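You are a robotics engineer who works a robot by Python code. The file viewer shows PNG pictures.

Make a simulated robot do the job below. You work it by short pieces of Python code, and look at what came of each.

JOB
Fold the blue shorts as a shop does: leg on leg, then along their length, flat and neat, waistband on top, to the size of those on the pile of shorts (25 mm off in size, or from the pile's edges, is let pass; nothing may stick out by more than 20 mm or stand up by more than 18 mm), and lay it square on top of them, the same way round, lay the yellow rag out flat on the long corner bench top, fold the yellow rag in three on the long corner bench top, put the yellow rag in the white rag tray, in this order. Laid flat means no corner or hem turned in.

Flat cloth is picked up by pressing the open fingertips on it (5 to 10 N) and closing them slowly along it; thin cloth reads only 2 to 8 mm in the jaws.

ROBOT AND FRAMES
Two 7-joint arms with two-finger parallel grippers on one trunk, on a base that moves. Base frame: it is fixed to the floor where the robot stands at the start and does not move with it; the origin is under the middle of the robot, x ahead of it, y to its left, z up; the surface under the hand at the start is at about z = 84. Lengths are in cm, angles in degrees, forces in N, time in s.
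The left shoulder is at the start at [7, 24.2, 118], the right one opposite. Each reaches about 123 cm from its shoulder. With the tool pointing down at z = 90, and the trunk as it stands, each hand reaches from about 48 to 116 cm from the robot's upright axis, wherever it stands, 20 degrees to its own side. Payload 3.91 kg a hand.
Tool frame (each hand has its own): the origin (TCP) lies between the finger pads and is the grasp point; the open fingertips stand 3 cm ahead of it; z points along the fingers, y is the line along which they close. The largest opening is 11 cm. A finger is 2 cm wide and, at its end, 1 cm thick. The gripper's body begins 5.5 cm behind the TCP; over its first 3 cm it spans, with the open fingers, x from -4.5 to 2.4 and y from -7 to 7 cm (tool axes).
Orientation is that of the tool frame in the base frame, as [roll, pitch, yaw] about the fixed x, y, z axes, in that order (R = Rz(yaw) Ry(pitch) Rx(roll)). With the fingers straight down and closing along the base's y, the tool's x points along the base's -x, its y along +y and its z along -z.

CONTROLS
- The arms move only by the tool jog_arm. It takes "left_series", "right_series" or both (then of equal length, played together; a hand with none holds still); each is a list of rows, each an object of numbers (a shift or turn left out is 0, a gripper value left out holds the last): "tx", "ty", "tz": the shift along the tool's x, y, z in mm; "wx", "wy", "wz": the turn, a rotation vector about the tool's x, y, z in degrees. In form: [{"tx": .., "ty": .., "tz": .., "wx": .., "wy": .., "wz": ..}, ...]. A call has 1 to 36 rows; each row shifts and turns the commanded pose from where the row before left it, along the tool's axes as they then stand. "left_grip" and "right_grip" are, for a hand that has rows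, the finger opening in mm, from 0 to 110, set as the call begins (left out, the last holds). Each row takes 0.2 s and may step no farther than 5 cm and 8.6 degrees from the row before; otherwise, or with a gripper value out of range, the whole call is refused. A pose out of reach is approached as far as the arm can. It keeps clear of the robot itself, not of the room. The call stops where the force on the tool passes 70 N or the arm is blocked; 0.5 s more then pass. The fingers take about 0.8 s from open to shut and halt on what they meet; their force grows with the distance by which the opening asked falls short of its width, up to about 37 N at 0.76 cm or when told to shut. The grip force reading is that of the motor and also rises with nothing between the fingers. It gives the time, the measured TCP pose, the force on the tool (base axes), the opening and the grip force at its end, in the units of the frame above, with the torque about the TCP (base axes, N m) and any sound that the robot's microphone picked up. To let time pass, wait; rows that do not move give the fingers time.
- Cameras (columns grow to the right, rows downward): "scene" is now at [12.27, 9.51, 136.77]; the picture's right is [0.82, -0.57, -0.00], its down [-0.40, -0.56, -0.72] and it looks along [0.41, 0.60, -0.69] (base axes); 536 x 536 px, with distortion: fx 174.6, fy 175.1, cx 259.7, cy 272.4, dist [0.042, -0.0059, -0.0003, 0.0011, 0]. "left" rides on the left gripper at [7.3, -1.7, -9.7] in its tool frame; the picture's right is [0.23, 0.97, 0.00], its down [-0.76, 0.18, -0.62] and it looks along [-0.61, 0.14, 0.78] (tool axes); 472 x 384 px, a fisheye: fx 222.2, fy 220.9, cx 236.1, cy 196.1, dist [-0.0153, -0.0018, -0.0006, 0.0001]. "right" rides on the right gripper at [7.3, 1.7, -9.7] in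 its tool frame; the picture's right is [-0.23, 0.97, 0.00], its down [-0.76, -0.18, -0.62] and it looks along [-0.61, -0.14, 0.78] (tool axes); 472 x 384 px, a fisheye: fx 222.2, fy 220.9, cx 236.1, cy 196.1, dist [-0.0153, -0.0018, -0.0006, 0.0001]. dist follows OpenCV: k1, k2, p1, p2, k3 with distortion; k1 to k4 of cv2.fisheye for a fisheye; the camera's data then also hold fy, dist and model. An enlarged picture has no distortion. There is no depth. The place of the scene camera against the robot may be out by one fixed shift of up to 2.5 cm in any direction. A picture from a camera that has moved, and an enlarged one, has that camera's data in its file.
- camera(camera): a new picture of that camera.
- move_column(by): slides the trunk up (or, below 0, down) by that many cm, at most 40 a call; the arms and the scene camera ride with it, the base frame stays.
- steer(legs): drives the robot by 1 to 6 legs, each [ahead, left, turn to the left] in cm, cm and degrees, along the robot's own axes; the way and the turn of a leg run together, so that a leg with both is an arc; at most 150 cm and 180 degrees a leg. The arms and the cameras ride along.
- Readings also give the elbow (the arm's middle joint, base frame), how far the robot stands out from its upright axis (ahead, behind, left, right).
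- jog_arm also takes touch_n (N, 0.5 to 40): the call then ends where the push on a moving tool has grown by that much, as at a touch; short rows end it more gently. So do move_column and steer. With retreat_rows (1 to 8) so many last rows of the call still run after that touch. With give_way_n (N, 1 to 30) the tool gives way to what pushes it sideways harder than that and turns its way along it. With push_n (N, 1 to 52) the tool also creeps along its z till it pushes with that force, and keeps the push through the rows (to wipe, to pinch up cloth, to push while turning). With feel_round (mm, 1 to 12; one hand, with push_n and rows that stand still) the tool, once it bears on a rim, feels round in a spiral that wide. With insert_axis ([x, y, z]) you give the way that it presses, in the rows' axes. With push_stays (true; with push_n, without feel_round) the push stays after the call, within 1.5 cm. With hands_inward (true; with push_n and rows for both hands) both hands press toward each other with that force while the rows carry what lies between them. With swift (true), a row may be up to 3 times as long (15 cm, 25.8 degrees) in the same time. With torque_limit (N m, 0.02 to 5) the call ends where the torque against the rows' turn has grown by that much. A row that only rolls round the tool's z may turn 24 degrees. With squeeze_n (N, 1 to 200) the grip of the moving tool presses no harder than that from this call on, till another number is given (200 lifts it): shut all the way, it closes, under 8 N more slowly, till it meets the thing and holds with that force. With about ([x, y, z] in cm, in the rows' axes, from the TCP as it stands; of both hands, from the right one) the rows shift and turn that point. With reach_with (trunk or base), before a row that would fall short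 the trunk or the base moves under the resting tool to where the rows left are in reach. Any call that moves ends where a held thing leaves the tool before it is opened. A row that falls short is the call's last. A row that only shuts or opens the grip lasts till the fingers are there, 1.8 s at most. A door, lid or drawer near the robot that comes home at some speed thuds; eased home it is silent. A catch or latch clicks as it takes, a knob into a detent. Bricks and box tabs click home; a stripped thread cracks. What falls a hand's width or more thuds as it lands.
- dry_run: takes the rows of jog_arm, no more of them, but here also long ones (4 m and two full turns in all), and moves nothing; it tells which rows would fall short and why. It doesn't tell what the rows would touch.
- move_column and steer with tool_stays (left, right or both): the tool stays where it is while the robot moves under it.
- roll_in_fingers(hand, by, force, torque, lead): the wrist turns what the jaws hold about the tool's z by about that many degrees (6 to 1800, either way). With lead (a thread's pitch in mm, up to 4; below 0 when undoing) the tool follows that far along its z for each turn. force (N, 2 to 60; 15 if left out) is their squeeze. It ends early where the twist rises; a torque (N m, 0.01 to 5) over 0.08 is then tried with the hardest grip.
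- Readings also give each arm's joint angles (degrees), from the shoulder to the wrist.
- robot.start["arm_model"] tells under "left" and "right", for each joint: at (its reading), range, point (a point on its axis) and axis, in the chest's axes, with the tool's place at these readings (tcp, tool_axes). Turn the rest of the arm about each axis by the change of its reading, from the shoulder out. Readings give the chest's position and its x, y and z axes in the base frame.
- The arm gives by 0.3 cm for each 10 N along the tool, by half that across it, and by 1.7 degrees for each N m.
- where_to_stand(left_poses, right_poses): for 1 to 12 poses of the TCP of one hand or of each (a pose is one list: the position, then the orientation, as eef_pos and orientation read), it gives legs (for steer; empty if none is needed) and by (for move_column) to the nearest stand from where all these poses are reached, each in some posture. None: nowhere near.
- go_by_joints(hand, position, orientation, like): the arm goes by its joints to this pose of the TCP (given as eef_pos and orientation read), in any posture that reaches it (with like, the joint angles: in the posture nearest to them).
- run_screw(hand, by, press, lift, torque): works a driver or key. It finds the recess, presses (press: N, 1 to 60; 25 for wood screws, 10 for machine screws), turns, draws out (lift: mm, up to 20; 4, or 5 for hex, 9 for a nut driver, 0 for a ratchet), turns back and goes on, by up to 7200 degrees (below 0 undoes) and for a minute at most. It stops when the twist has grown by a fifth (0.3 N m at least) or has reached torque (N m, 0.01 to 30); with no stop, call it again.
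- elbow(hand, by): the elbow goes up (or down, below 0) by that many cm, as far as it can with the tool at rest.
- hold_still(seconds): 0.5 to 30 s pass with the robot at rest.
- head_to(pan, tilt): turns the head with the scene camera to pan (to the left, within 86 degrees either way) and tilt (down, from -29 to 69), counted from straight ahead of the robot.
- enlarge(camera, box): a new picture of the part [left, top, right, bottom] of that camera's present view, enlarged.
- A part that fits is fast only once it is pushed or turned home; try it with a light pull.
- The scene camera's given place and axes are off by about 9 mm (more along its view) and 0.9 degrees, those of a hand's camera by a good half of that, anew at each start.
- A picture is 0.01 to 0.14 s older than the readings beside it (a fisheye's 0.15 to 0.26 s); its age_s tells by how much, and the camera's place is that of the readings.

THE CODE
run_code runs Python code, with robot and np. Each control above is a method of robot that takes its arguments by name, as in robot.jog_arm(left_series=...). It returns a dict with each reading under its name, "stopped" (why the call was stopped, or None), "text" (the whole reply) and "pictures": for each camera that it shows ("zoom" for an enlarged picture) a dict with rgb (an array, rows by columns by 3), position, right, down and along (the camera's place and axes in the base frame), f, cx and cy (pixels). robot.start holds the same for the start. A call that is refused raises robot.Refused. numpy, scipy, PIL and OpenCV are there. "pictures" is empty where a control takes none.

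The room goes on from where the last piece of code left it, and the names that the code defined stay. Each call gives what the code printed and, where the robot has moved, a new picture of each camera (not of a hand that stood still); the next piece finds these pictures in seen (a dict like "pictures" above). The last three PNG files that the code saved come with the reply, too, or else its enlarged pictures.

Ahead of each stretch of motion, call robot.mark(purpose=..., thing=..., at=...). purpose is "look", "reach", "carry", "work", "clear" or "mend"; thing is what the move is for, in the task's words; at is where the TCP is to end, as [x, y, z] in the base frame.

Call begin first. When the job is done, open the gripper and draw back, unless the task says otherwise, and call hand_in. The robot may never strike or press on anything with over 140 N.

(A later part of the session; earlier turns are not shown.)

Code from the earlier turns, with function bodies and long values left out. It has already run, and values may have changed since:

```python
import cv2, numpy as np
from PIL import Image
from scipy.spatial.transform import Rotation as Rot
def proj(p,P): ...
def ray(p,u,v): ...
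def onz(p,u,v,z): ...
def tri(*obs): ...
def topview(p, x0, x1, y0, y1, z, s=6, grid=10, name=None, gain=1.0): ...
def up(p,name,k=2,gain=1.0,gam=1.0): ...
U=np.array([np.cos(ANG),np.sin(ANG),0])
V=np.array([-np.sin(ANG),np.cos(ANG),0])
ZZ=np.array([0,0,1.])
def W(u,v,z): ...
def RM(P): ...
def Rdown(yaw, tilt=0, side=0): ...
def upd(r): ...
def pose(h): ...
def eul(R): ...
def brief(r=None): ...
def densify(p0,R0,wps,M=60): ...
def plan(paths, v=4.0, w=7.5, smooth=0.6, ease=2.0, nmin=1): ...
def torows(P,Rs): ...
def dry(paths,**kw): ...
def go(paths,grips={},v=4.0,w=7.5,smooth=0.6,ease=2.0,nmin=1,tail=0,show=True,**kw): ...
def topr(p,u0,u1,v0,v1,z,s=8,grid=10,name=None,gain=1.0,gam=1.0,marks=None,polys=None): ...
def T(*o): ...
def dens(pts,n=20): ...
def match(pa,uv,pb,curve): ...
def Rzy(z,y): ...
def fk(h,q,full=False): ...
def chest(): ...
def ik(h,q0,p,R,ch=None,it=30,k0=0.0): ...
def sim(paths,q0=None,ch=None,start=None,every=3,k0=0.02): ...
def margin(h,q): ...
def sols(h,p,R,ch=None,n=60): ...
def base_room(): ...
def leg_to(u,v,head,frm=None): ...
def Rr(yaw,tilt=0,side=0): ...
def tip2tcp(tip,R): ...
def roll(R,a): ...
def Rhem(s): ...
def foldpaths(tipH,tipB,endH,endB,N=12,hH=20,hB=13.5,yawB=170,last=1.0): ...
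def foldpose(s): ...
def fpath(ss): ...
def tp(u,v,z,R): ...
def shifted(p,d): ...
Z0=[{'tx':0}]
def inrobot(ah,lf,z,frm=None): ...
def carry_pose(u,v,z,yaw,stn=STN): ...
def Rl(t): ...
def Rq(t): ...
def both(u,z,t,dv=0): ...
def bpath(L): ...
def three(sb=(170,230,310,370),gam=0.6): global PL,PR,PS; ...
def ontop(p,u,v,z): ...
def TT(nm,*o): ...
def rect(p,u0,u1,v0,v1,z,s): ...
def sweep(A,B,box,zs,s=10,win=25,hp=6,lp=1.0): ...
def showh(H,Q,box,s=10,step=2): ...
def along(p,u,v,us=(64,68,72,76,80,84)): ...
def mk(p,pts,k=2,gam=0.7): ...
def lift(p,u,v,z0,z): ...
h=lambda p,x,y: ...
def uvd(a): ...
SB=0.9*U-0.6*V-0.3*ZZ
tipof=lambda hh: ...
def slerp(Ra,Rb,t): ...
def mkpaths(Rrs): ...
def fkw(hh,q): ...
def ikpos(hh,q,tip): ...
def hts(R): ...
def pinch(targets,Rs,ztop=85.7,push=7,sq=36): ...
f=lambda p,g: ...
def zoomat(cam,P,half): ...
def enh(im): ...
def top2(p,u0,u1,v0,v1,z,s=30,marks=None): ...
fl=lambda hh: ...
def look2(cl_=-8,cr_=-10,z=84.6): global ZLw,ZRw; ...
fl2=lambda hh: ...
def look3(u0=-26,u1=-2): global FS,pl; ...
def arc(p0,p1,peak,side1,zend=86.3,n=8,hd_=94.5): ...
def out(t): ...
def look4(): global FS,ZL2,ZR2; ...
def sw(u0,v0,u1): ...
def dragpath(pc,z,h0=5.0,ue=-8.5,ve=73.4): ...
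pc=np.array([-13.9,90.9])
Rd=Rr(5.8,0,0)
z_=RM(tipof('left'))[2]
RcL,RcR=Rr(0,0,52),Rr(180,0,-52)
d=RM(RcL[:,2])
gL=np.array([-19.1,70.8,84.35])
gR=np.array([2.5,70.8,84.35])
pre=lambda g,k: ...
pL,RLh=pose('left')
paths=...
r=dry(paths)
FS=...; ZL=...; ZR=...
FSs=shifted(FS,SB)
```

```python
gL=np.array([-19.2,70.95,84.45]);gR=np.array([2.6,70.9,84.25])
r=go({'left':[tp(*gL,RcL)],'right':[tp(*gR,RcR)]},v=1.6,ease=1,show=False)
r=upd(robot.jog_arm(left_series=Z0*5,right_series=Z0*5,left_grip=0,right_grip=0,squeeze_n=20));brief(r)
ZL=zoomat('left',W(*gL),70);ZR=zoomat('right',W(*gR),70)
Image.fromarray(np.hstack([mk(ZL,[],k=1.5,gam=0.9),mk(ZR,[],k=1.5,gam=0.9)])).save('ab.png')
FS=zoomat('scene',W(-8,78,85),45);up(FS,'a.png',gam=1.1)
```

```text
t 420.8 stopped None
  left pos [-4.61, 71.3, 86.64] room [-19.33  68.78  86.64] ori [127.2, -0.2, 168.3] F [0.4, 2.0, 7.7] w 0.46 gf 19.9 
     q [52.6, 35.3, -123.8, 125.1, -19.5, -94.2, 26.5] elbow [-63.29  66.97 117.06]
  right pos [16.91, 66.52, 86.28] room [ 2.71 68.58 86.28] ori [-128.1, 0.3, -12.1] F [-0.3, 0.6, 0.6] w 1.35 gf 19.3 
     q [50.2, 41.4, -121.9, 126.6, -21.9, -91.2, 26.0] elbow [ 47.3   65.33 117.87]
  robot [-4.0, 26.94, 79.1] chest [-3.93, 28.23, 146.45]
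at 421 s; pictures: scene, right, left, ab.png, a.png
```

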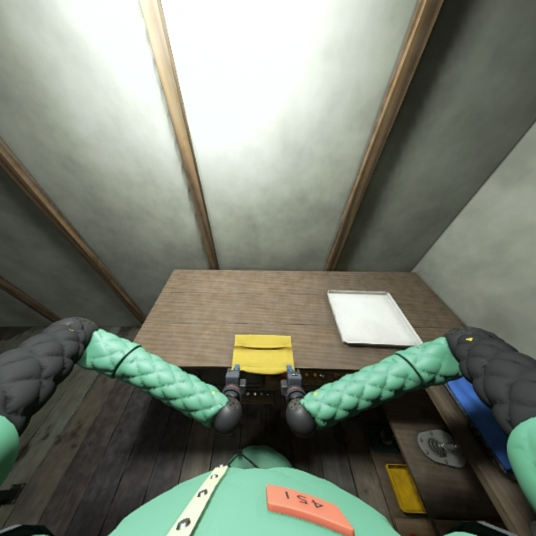

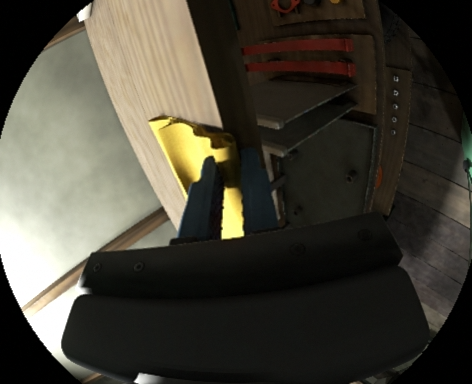

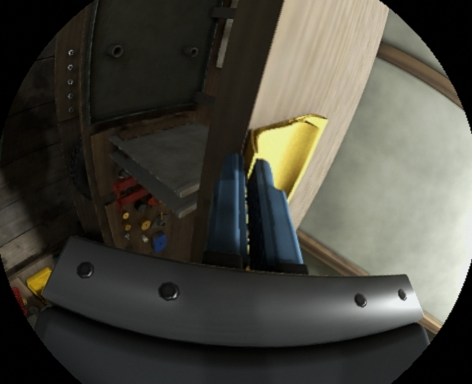

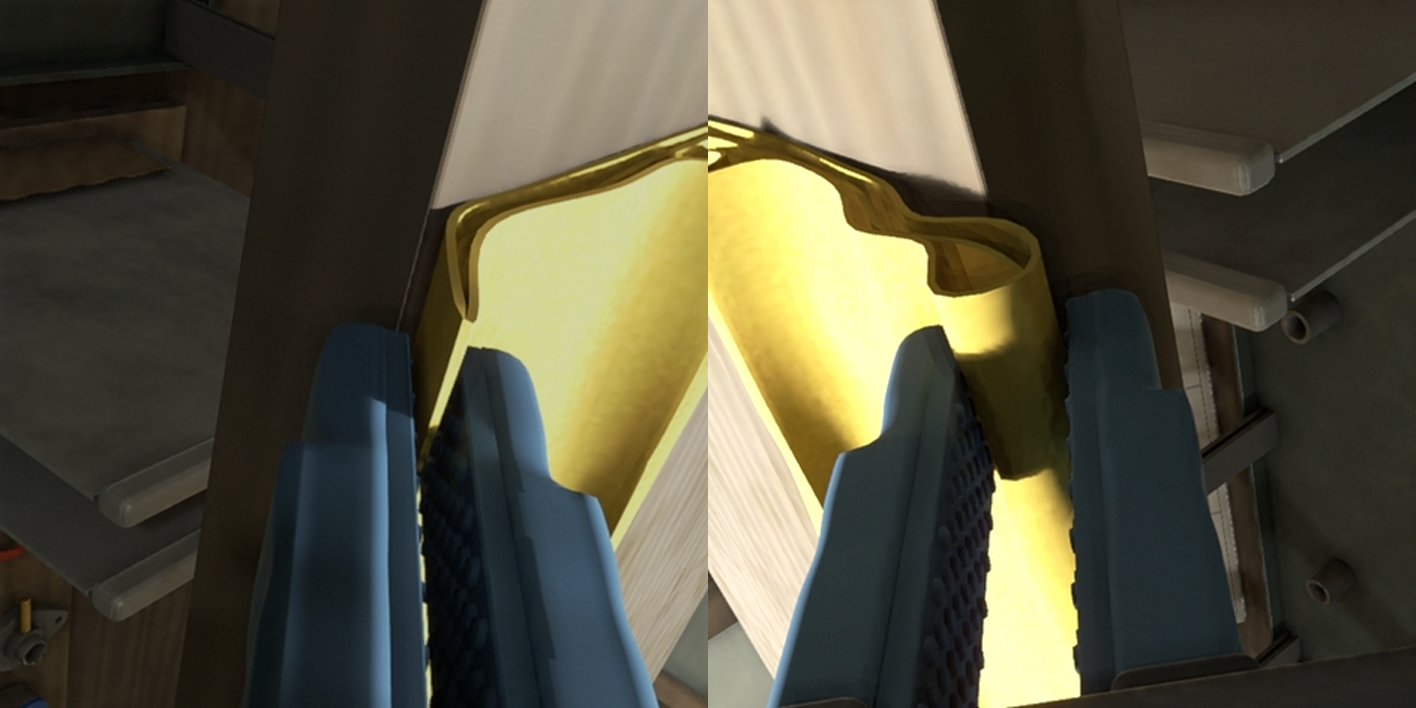

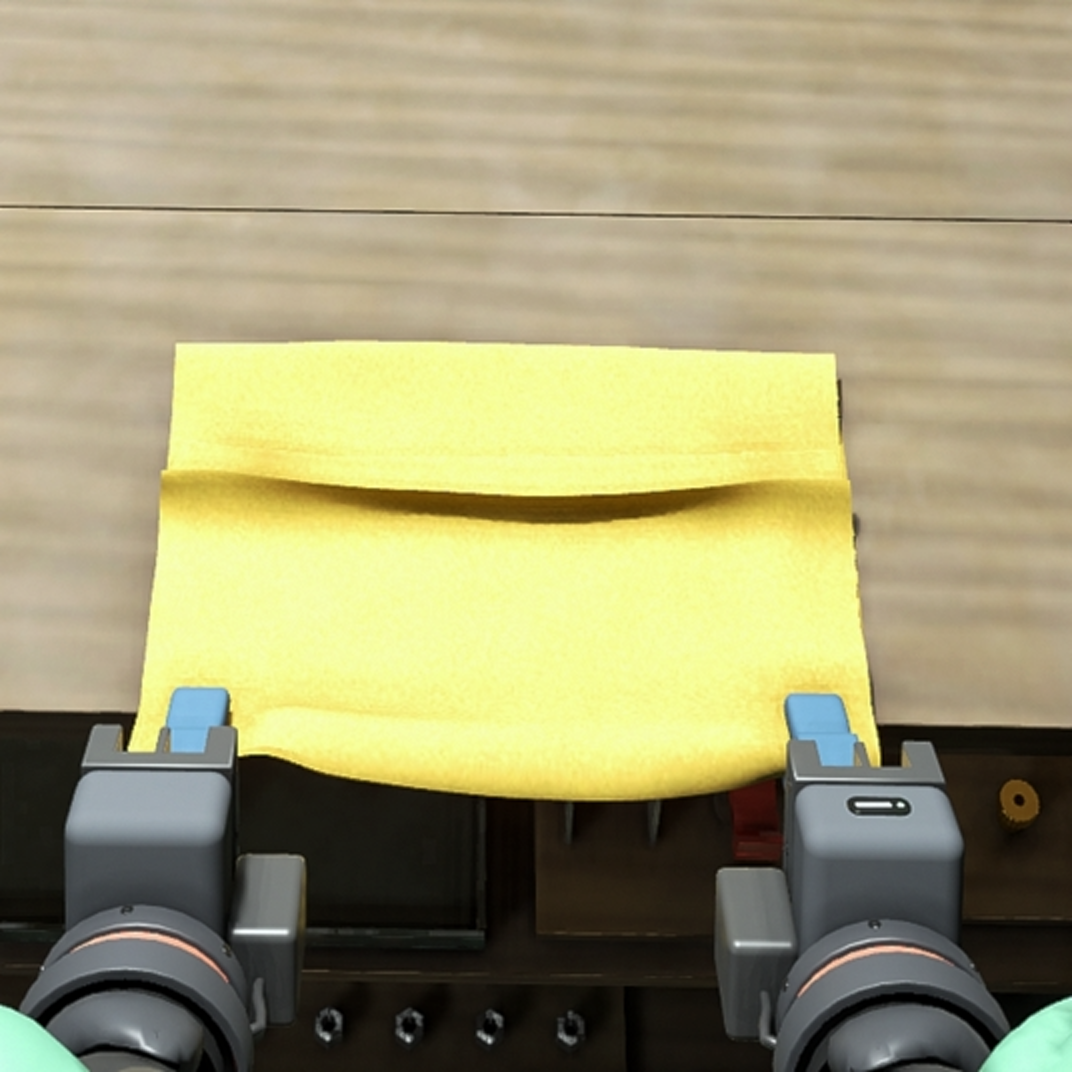

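```python
RcR2=Rr(180,0,-76)
gR=np.array([2.6,70.9,84.35])
paths={'right':[tp(*gR,RcR2)]}
r=dry(paths)
if 'every row' in r['text']:
    robot.mark(purpose='mend',thing='folded yellow rag: clamp the right end of its fold again',at=tp(*gR,RcR2)[0].round(1).tolist())
    go(paths,grips={'right':56},w=5,ease=0.7,tail=1,show=False)
    ZR0=zoomat('right',W(*gR),90)
    Image.fromarray(mk(ZR0,[],k=1.5,gam=0.9)).save('ab.png');brief()
```

```text
6 rows: every row is in reach
t 422.6 stopped None
  left pos [-4.61, 71.29, 86.64] room [-19.33  68.77  86.64] ori [127.2, -0.2, 168.3] F [0.5, 2.0, 8.5] w 0.46 gf 20.2 
     q [52.6, 35.3, -123.8, 125.1, -19.5, -94.2, 26.5] elbow [-63.29  66.97 117.06]
  right pos [16.92, 65.94, 85.02] room [ 2.84 68.02 85.02] ori [-103.9, -0.1, -11.8] F [0.3, -0.6, -0.4] w 5.57 gf 0.1 
     q [39.0, 40.3, -118.0, 117.9, -51.3, -98.5, 25.1] elbow [ 46.09  59.64 111.63]
  robot [-4.0, 26.94, 79.1] chest [-3.86, 28.01, 146.49]
at 423 s; pictures: scene, right, ab.png
```

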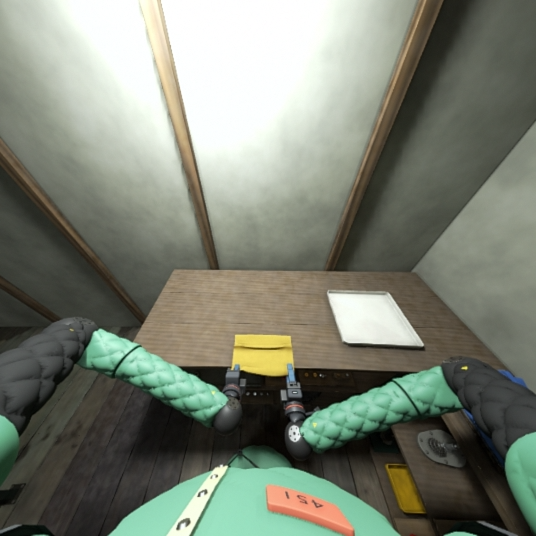

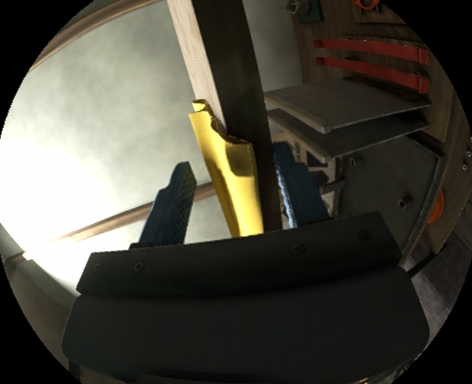

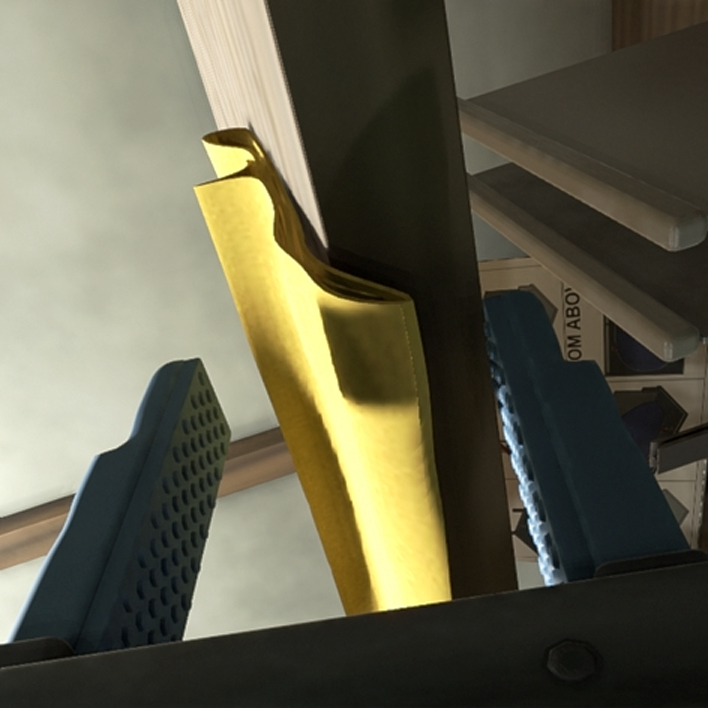

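```python
o=ZR0['position'];dd=ray(ZR0,412/1.5,298/1.5)
for uu in (4.9,5.1,5.3): print(RM(o+dd*(uu-o@U)/(dd@U)))
nn=np.array([0,np.cos(np.radians(76)),np.sin(np.radians(76))])
low=lambda v_,z_,w: tp(*(np.array([2.7,v_,z_])+nn*w/2),RcR2)
go({'right':[low(70.3,81.4,4.2)]},v=0.8,ease=0,show=False)
go({'right':[low(70.85,81.45,4.0),low(70.7,82.2,4.0),low(70.1,83.0,4.0),low(69.9,83.8,4.0),low(70.9,84.0,4.0)]},grips={'right':40},v=0.6,ease=0.5,smooth=0.3,tail=1)
ZR0=zoomat('right',W(*gR),80)
Image.fromarray(mk(ZR0,[],k=1.5,gam=0.9)).save('ab.png')
```

```text
[ 4.9  68.98 83.28]
[ 5.1  68.57 83.37]
[ 5.3  68.16 83.46]
t 425.4 stopped None
  left pos [-4.61, 71.3, 86.64] room [-19.33  68.78  86.64] ori [127.2, -0.2, 168.3] F [-0.3, 0.8, 8.5] w 0.46 gf 20.3 
     q [52.6, 35.3, -123.8, 125.1, -19.5, -94.2, 26.5] elbow [-63.29  66.97 117.06]
  right pos [16.93, 66.48, 86.81] room [ 2.74 68.55 86.81] ori [-104.2, 0.0, -12.1] F [-0.3, 0.8, -0.2] w 4.04 gf 0.1 
     q [39.7, 41.1, -117.3, 120.0, -50.5, -98.7, 23.8] elbow [ 47.04  60.06 112.43]
  robot [-4.0, 26.94, 79.1] chest [-3.86, 28.04, 146.48]
at 425 s; pictures: scene, right, ab.png
```

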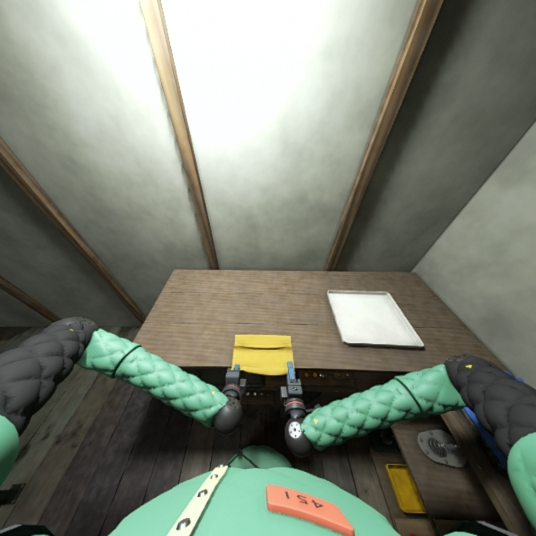

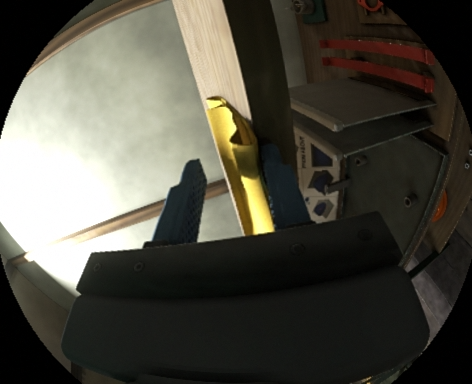

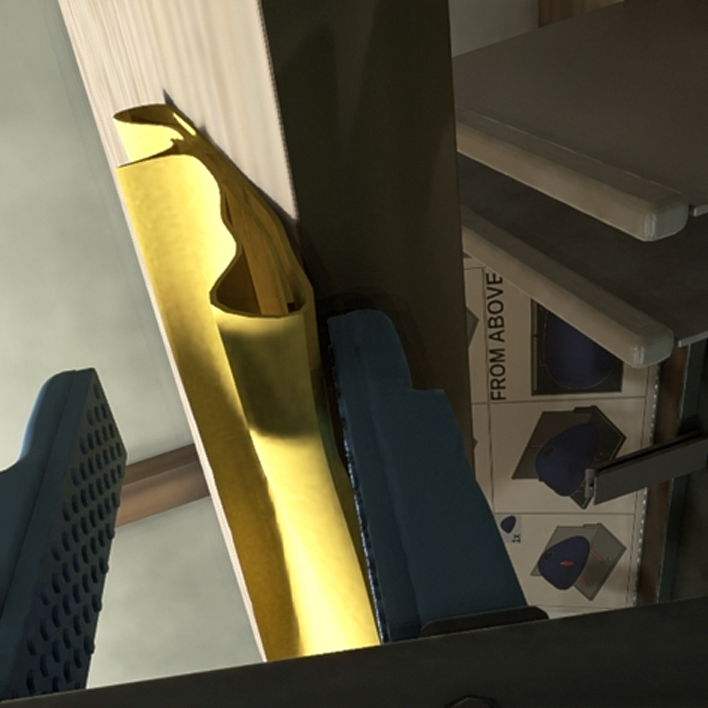

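```python
go({'right':[low(70.9,83.95,2.2)]},grips={'right':22},v=1.0,ease=0,show=False)
go({'right':[low(70.9,83.95,0.6)]},grips={'right':0},v=0.4,ease=0,tail=3,squeeze_n=200)
ZR0=zoomat('right',W(*gR),70)
Image.fromarray(mk(ZR0,[],k=1.5,gam=0.9)).save('ab.png')
```

```text
t 427.4 stopped None
  left pos [-4.61, 71.29, 86.64] room [-19.33  68.77  86.64] ori [127.2, -0.2, 168.3] F [0.2, 2.1, 7.0] w 0.46 gf 20.2 
     q [52.6, 35.3, -123.8, 125.1, -19.5, -94.2, 26.5] elbow [-63.29  66.97 117.06]
  right pos [16.86, 66.24, 85.14] room [ 2.72 68.3  85.14] ori [-103.7, 0.1, -12.1] F [-0.3, 0.2, 5.4] w 0.37 gf 36.8 
     q [39.0, 40.2, -117.9, 117.8, -51.3, -98.9, 25.3] elbow [ 46.56  59.95 111.87]
  robot [-4.0, 26.94, 79.1] chest [-3.88, 28.0, 146.49]
at 427 s; pictures: scene, right, ab.png
```

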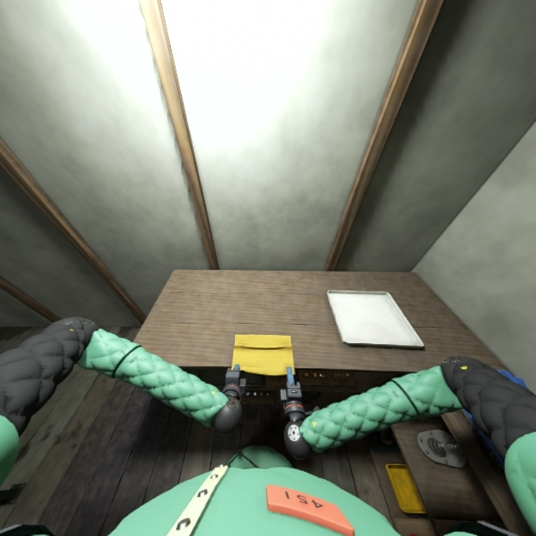

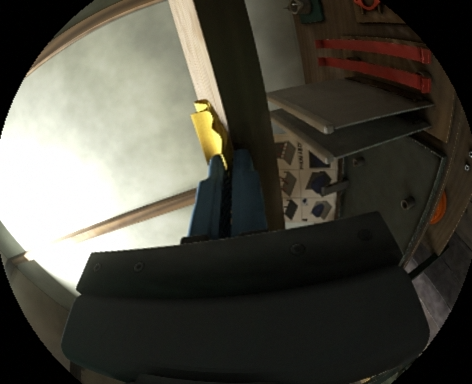

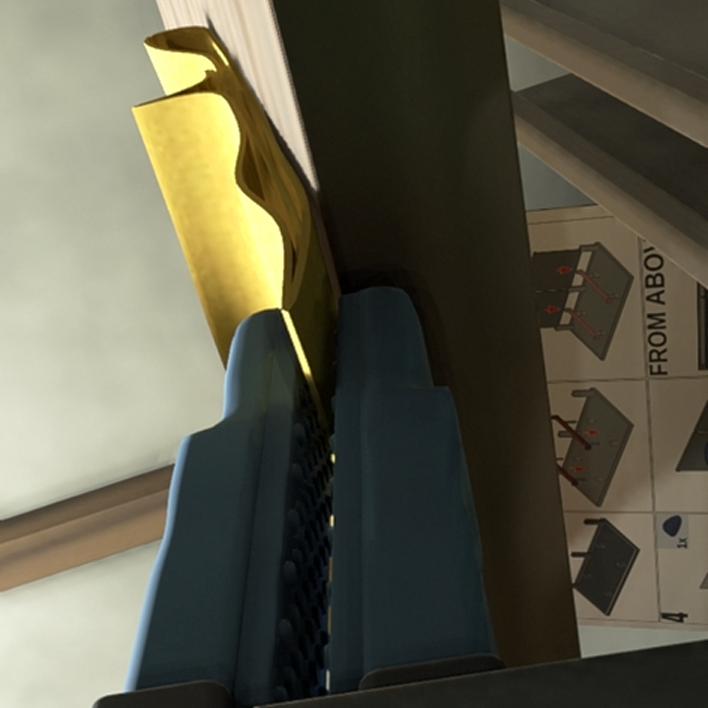

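```python
tl,tr=RM(tipof('left')),RM(tipof('right'));print(tl,tr)
uL,uR=tl[0]-0.1,tr[0]+0.1
paths={'left':[tp(tl[0],71.3,87.5,Rr(0,0,50)),tp(uL,76,95,Rr(0,0,36)),tp(uL,83,104,Rr(0,0,15))],
       'right':[tp(tr[0],71.3,87.5,Rr(180,0,-66)),tp(uR,76,95,Rr(180,0,-42)),tp(uR,83,104,Rr(180,0,-15))]}
r=dry(paths,v=2.4)
if 'every row' in r['text']:
    robot.mark(purpose='carry',thing='folded yellow rag to the white rag tray',at=tp(58,94,86,Rr(180,0,-35))[0].round(1).tolist())
    go(paths,v=2.4,w=6.5,ease=1.5,tail=2)
    ZL=zoomat('left',W(-20,84,96),80);ZR=zoomat('right',W(4,84,96),80)
    Image.fromarray(np.hstack([mk(ZL,[],k=1.5,gam=0.8),mk(ZR,[],k=1.5,gam=0.8)])).save('ab.png')
    FS=zoomat('scene',W(-8,83,97),50);up(FS,'a.png',gam=0.8)
```

```text
[-19.35  71.16  84.83] [ 2.72 71.21 84.43]
13 rows: every row is in reach
t 430.5 stopped None
  left pos [-1.75, 84.56, 106.35] room [-19.29  82.35 106.35] ori [165.7, 0.1, 167.8] F [-1.0, 0.5, 0.3] w 0.41 gf 18.3 
     q [76.2, 41.7, -103.3, 129.4, 52.4, -79.9, 2.5] elbow [-68.18  73.11 135.71]
  right pos [19.76, 79.83, 106.75] room [  2.73  82.19 106.75] ori [-165.4, -0.2, -11.5] F [0.3, 0.1, -0.4] w 0.35 gf 37.0 
     q [66.6, 48.7, -92.7, 131.8, 49.7, -84.5, -3.5] elbow [ 52.11  69.05 131.38]
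  robot [-4.0, 26.94, 79.1] chest [-3.71, 28.59, 146.47]
at 432 s; pictures: scene, right, left, ab.png, a.png
```

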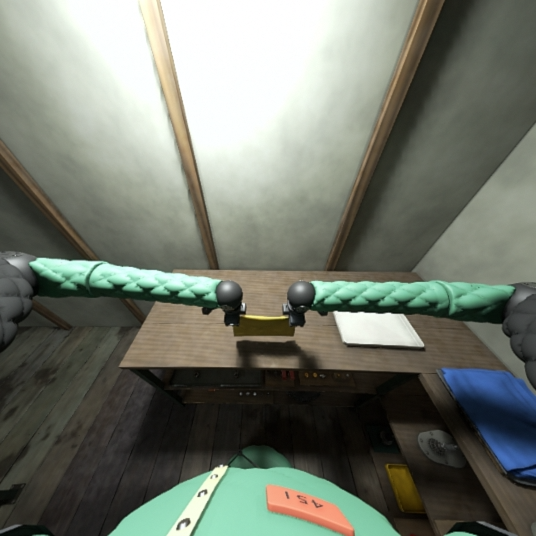

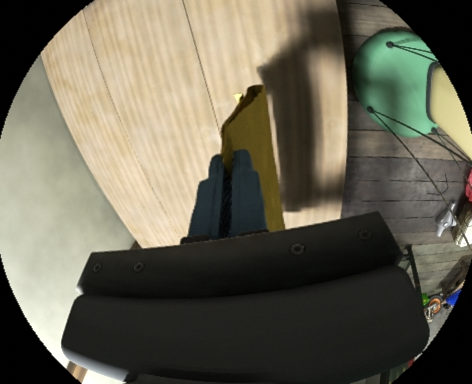

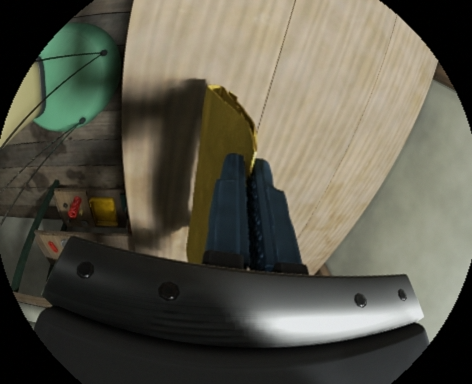

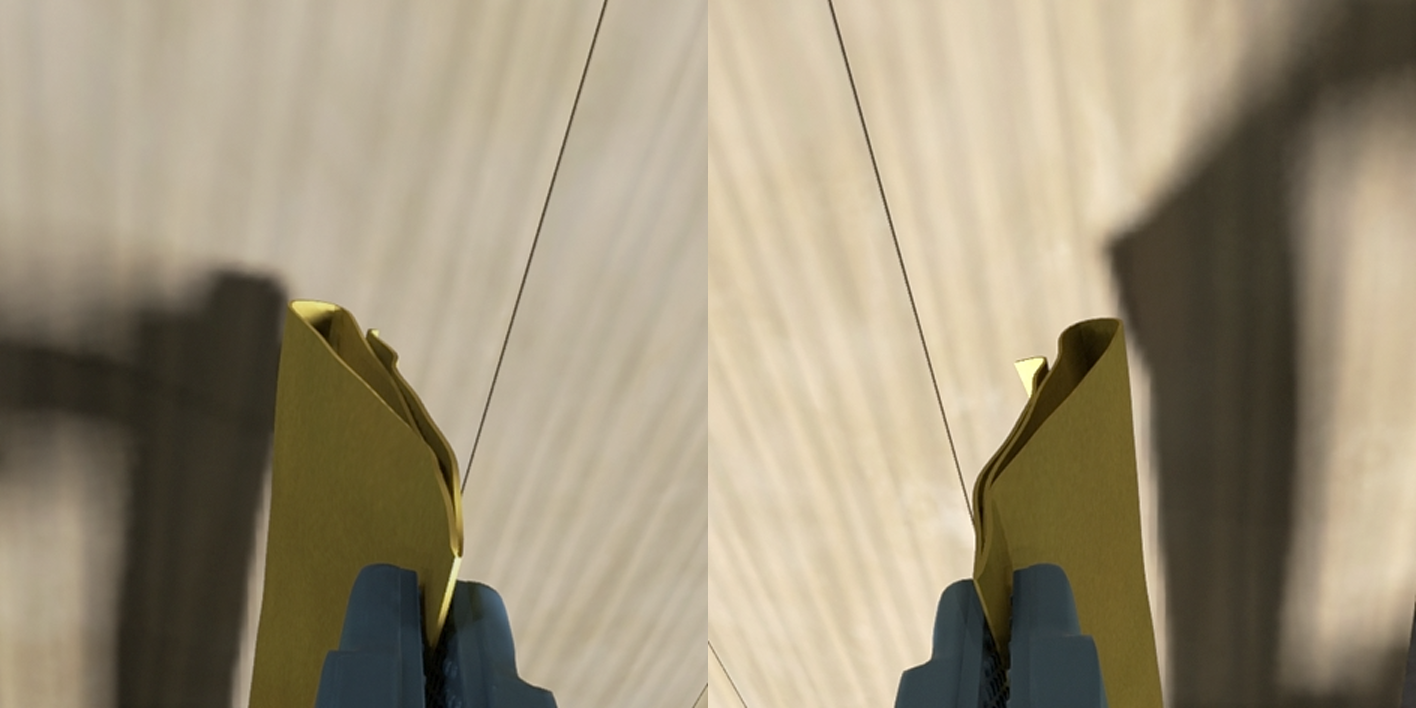

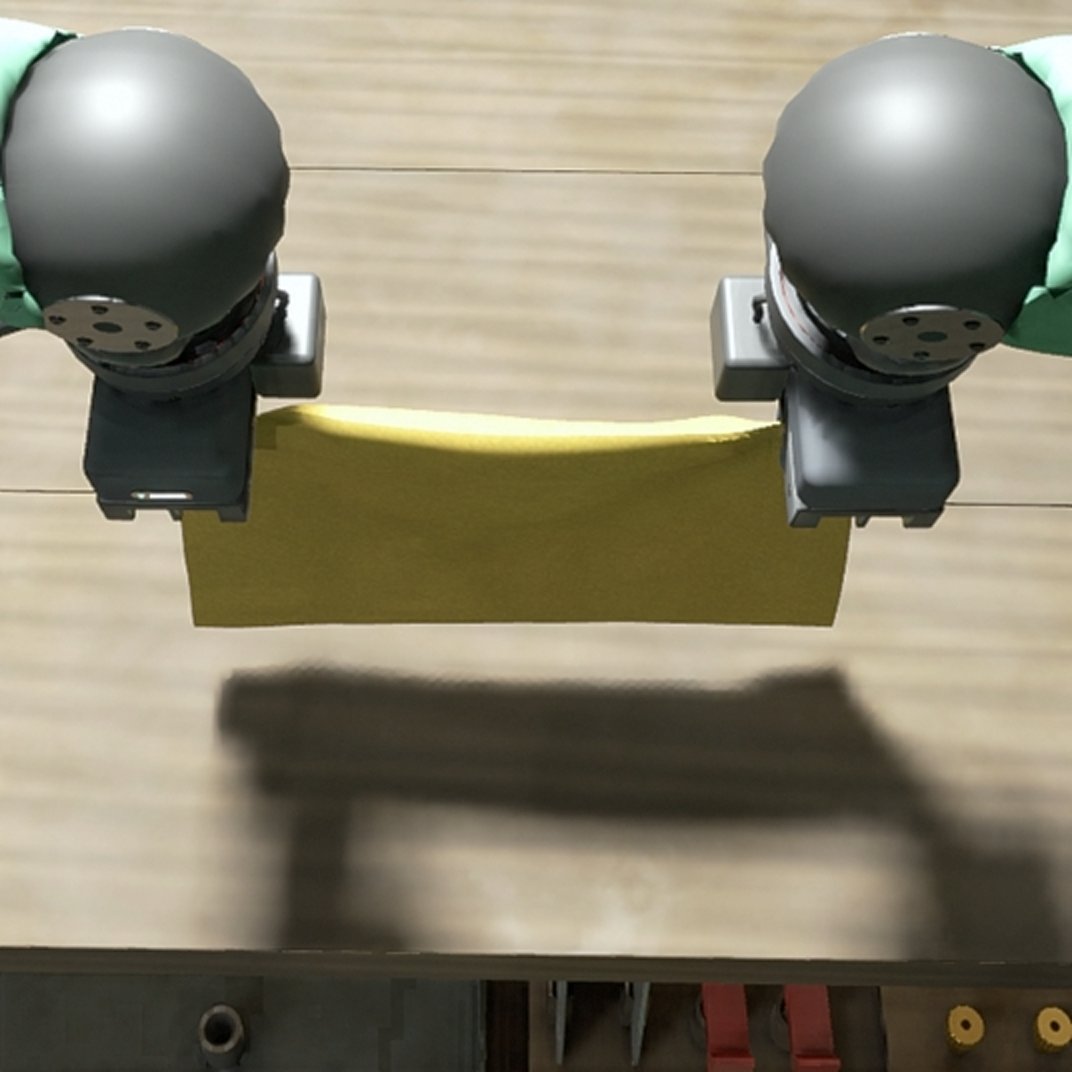

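```python
def at_stance(u,v,head):
    u0,v0,h0=base_room();Rz=Rot.from_euler('z',head-h0,degrees=True).as_matrix()
    b0,b1=W(u0,v0,0),W(u,v,0);c,C=chest()
    tr_=lambda p:b1+Rz@(p-b0)
    return (tr_(c),Rz@C),{hh:(tr_(pose(hh)[0]),Rz@pose(hh)[1]) for hh in('left','right')}
def laypaths(ucn,v_far=106.0,v_end=93.3):
    wp=[(v_far+0.5,101.5,15),(v_far-1.5,97.5,18),(v_far-7,91.5,27),(v_end,86.2,35)]
    return {'left':[tp(ucn-11.1,v_,z_,Rr(0,0,s)) for v_,z_,s in wp],'right':[tp(ucn+11.1,v_,z_,Rr(180,0,-s)) for v_,z_,s in wp]}
for stn in [(8,28,82),(10,30,86)]:
    ch,st=at_stance(*stn);print(stn,leg_to(*stn))
    sim(laypaths(47),ch=ch,start=st)
```

```text
(8, 28, 82) [3.53, -17.35, -9.1]
left 0.0 err 0.0 [  76.   42. -103.  129.   53.  -79.    1.] elbow [-42.  84. 135.] wrist [  7.  81. 125.]
left 1.0 err 0.0 [ 76.   9. -97.  82.  62. -78.  -4.] elbow [-12.  92. 133.] wrist [ 36. 101. 123.]
left 2.0 err 0.0 [ 73.   9. -98.  84.  55. -77.   0.] elbow [-12.  91. 130.] wrist [ 36.  98. 118.]
left 3.0 err 0.0 [  67.    9. -102.   89.   40.  -79.   10.] elbow [-12.  89. 125.] wrist [ 36.  89. 111.]
left 4.0 err 0.0 [  61.    7. -104.   92.   25.  -83.   17.] elbow [-11.  86. 119.] wrist [ 36.  81. 104.]
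right 0.0 err 0.0 [ 67.  48. -93. 131.  50. -85.  -4.] elbow [ 76.  62. 131.] wrist [ 28.  77. 125.]
right 1.0 err 0.0 [ 70.  56. -87.  94.  69. -64. -56.] elbow [ 80.  57. 135.] wrist [ 58. 101. 123.]
right 2.0 err 0.0 [ 65.  57. -86.  96.  63. -59. -53.] elbow [ 81.  55. 133.] wrist [ 58.  98. 118.]
right 3.0 err 0.0 [ 56.  62. -86. 102.  47. -48. -43.] elbow [ 82.  50. 130.] wrist [ 58.  89. 111.]
right 4.0 err 0.0 [ 45.  65. -83. 106.  27. -40. -29.] elbow [ 83.  44. 128.] wrist [ 58.  81. 104.]
(10, 30, 86) [4.97, -19.4, -5.1]
left 0.0 err 0.0 [  76.   42. -103.  129.   53.  -79.    1.] elbow [-44.  83. 135.] wrist [  5.  83. 125.]
left 1.0 err 0.0 [ 76.   7. -98.  84.  61. -78.  -3.] elbow [-12.  92. 133.] wrist [ 36. 101. 123.]
left 2.0 err 0.0 [ 73.   7. -99.  86.  55. -78.   0.] elbow [-12.  91. 130.] wrist [ 36.  98. 118.]
left 3.0 err 0.0 [  67.    6. -102.   91.   38.  -80.   10.] elbow [-12.  89. 124.] wrist [ 36.  89. 111.]
left 4.0 err 0.0 [  60.    6. -105.   93.   23.  -84.   16.] elbow [-12.  86. 119.] wrist [ 36.  81. 104.]
right 0.0 err 0.0 [ 67.  48. -93. 131.  50. -85.  -4.] elbow [ 75.  69. 131.] wrist [ 27.  81. 125.]
right 1.0 err 0.0 [ 68.  62. -87. 100.  67. -64. -51.] elbow [ 83.  59. 136.] wrist [ 58. 101. 123.]
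right 2.0 err 0.0 [ 64.  63. -87. 102.  61. -59. -48.] elbow [ 83.  57. 134.] wrist [ 58.  98. 118.]
right 3.0 err 0.0 [ 54.  67. -86. 107.  43. -48. -37.] elbow [ 85.  52. 132.] wrist [ 58.  89. 111.]
right 4.0 err 0.0 [ 43.  70. -84. 110.  21. -41. -21.] elbow [ 86.  48. 130.] wrist [ 58.  81. 104.]
at 432 s; pictures: none, as the robot has not moved
```

```python
stn=(3,28,82);ch,st=at_stance(*stn);sim(laypaths(47),ch=ch,start=st)
r=upd(robot.steer(legs=[leg_to(*stn)]));brief(r);print(base_room())
TS=zoomat('scene',W(48,98,85),75);up(TS,'a.png',gam=1.5)
topr(shifted(TS,SB),24,74,74,122,87,s=16,grid=2,gam=2,name='top.png');
```

```text
left 0.0 err 0.0 [  76.   42. -103.  129.   53.  -79.    1.] elbow [-47.  84. 135.] wrist [  2.  81. 125.]
left 1.0 err 0.0 [ 76.   4. -97.  77.  63. -78.  -4.] elbow [-12.  91. 133.] wrist [ 36. 101. 123.]
left 2.0 err 0.0 [ 73.   4. -98.  78.  56. -77.  -1.] elbow [-12.  90. 130.] wrist [ 36.  98. 118.]
left 3.0 err 0.0 [  67.    3. -101.   83.   41.  -79.   10.] elbow [-12.  88. 125.] wrist [ 36.  89. 111.]
left 4.0 err 0.0 [  61.    2. -104.   86.   26.  -83.   17.] elbow [-12.  85. 119.] wrist [ 36.  81. 104.]
right 0.0 err 0.0 [ 67.  48. -93. 131.  50. -85.  -4.] elbow [ 71.  62. 131.] wrist [ 23.  77. 125.]
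right 1.0 err 0.0 [ 70.  58. -87.  91.  71. -63. -61.] elbow [ 76.  56. 135.] wrist [ 58. 101. 123.]
right 2.0 err 0.0 [ 65.  59. -86.  93.  66. -58. -59.] elbow [ 77.  54. 134.] wrist [ 58.  98. 118.]
right 3.0 err 0.0 [ 56.  64. -85.  99.  51. -45. -49.] elbow [ 78.  48. 132.] wrist [ 58.  89. 111.]
right 4.0 err 0.0 [ 45.  67. -83. 103.  31. -36. -34.] elbow [ 79.  43. 130.] wrist [ 58.  81. 104.]
t 433.7 stopped None
  left pos [20.44, 83.05, 106.35] room [  2.73  85.48 106.35] ori [165.7, -0.1, 158.7] F [-0.1, -0.4, -0.4] w 0.41 gf 18.6 
     q [76.2, 41.7, -103.3, 129.4, 52.4, -79.9, 2.6] elbow [-47.45  84.32 135.54]
  right pos [40.98, 75.18, 106.65] room [ 24.45  82.06 106.65] ori [-165.4, 0.2, -21.3] F [0.3, -0.1, -0.4] w 0.35 gf 37.4 
     q [66.5, 48.8, -92.6, 131.8, 49.6, -84.4, -3.2] elbow [ 70.66  61.18 131.08]
  robot [8.56, 27.15, 69.5] chest [9.45, 28.22, 146.57]
(np.float64(2.728141056579211), np.float64(28.336431433322844), 81.5)
at 434 s; pictures: scene, right, left, a.png, top.png
```

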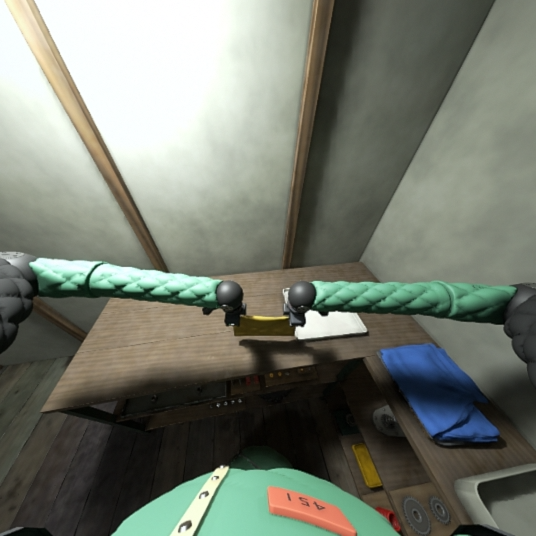

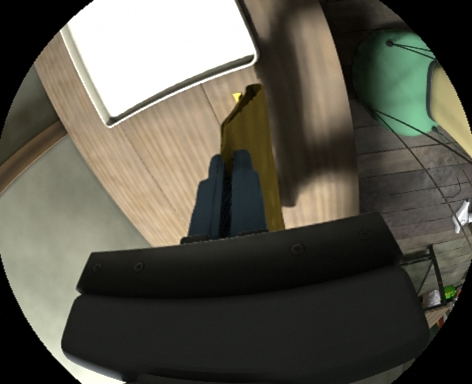

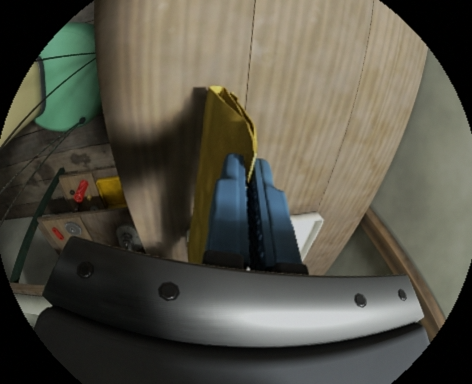

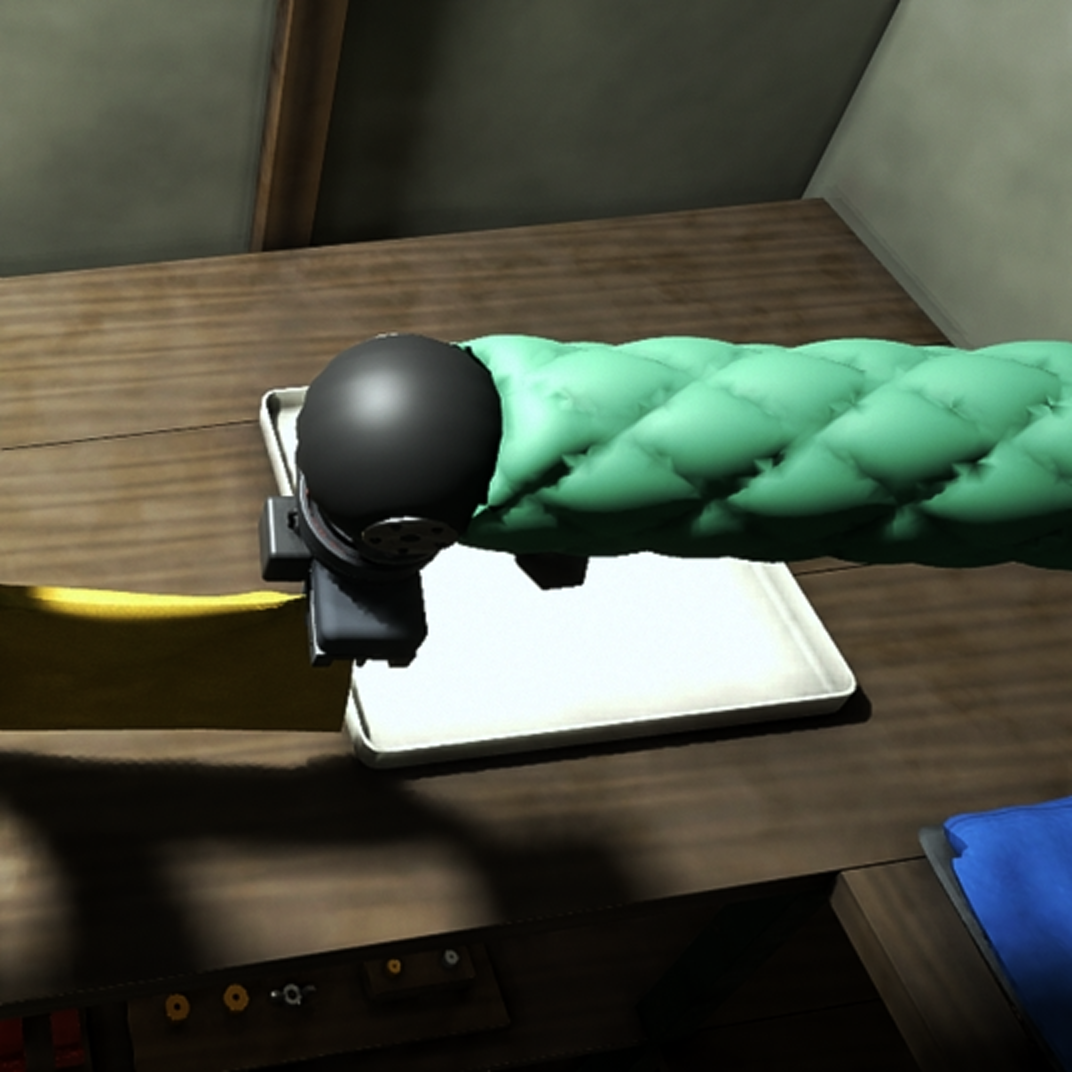

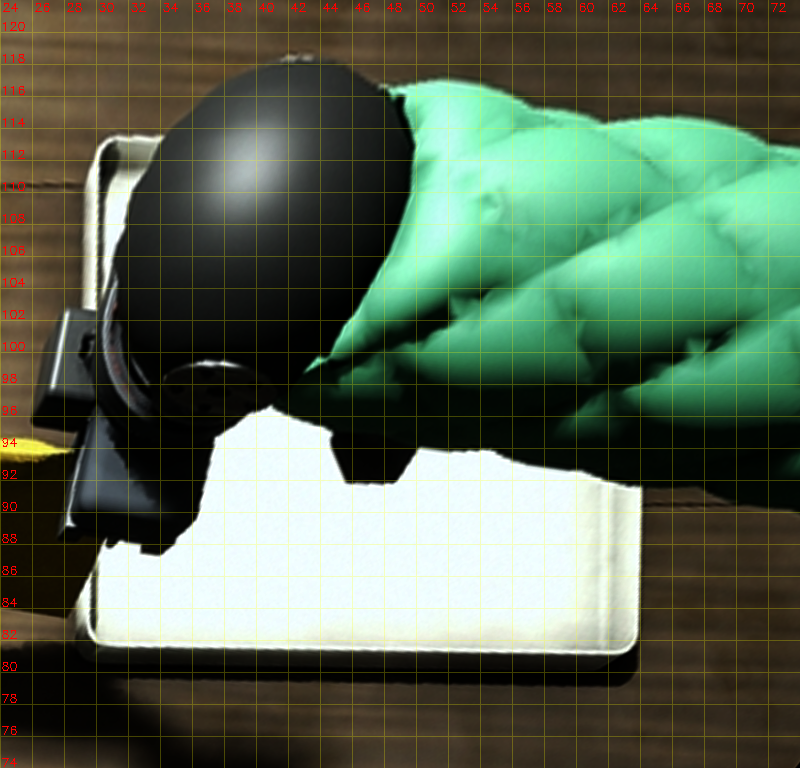

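```python
print(RM(onz(seen['right'],257,62,86.8)),RM(onz(seen['right'],108,126,86.8)))
ucn=47.1
paths={'left':[tp(20,97,104.5,Rr(-4,0,15)),tp(ucn-11.05,106.5,102,Rr(0,0,15))],'right':[tp(41.95,95.4,104.5,Rr(176,0,-15)),tp(ucn+11.05,106.5,102,Rr(180,0,-15))]}
lp=laypaths(ucn)
r=dry({k:paths[k]+lp[k][1:] for k in paths},v=3)
if 'every row' in r['text']:
    robot.mark(purpose='carry',thing='folded yellow rag into the white rag tray',at=lp['right'][-1][0].round(1).tolist())
    go(paths,v=3.2,ease=2.5,tail=2)
    TS=zoomat('scene',W(48,98,85),60);up(TS,'a.png',gam=1.5)
    pl=robot.camera(camera='left')['pictures']['left'];pr=robot.camera(camera='right')['pictures']['right']
    Image.fromarray(np.hstack([topr(pl,24,50,76,120,86.8,s=16,grid=2,gam=2),topr(pr,44,70,76,120,86.8,s=16,grid=2,gam=2)])).save('ab.png')
```

```text
[29.42 82.38 86.8 ] [ 30.57 112.56  86.8 ]
24 rows: every row is in reach
t 439.0 stopped None
  left pos [57.22, 96.04, 104.89] room [ 36.   105.84 104.89] ori [164.8, 0.1, 167.7] F [0.3, 0.4, 0.4] w 0.41 gf 18.6 
     q [76.1, 4.3, -96.1, 78.1, 61.8, -78.6, -3.5] elbow [-13.04  90.35 133.64]
  right pos [78.66, 91.41, 105.08] room [ 57.94 105.77 105.08] ori [-164.9, -0.3, -11.8] F [0.4, 0.3, -0.3] w 0.35 gf 36.9 
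     q [71.5, 58.7, -88.3, 92.7, 71.2, -62.9, -60.2] elbow [ 75.79  55.05 137.16]
  robot [8.52, 27.15, 69.6] chest [9.93, 28.33, 146.67]
at 440 s; pictures: scene, right, left, a.png, ab.png
```

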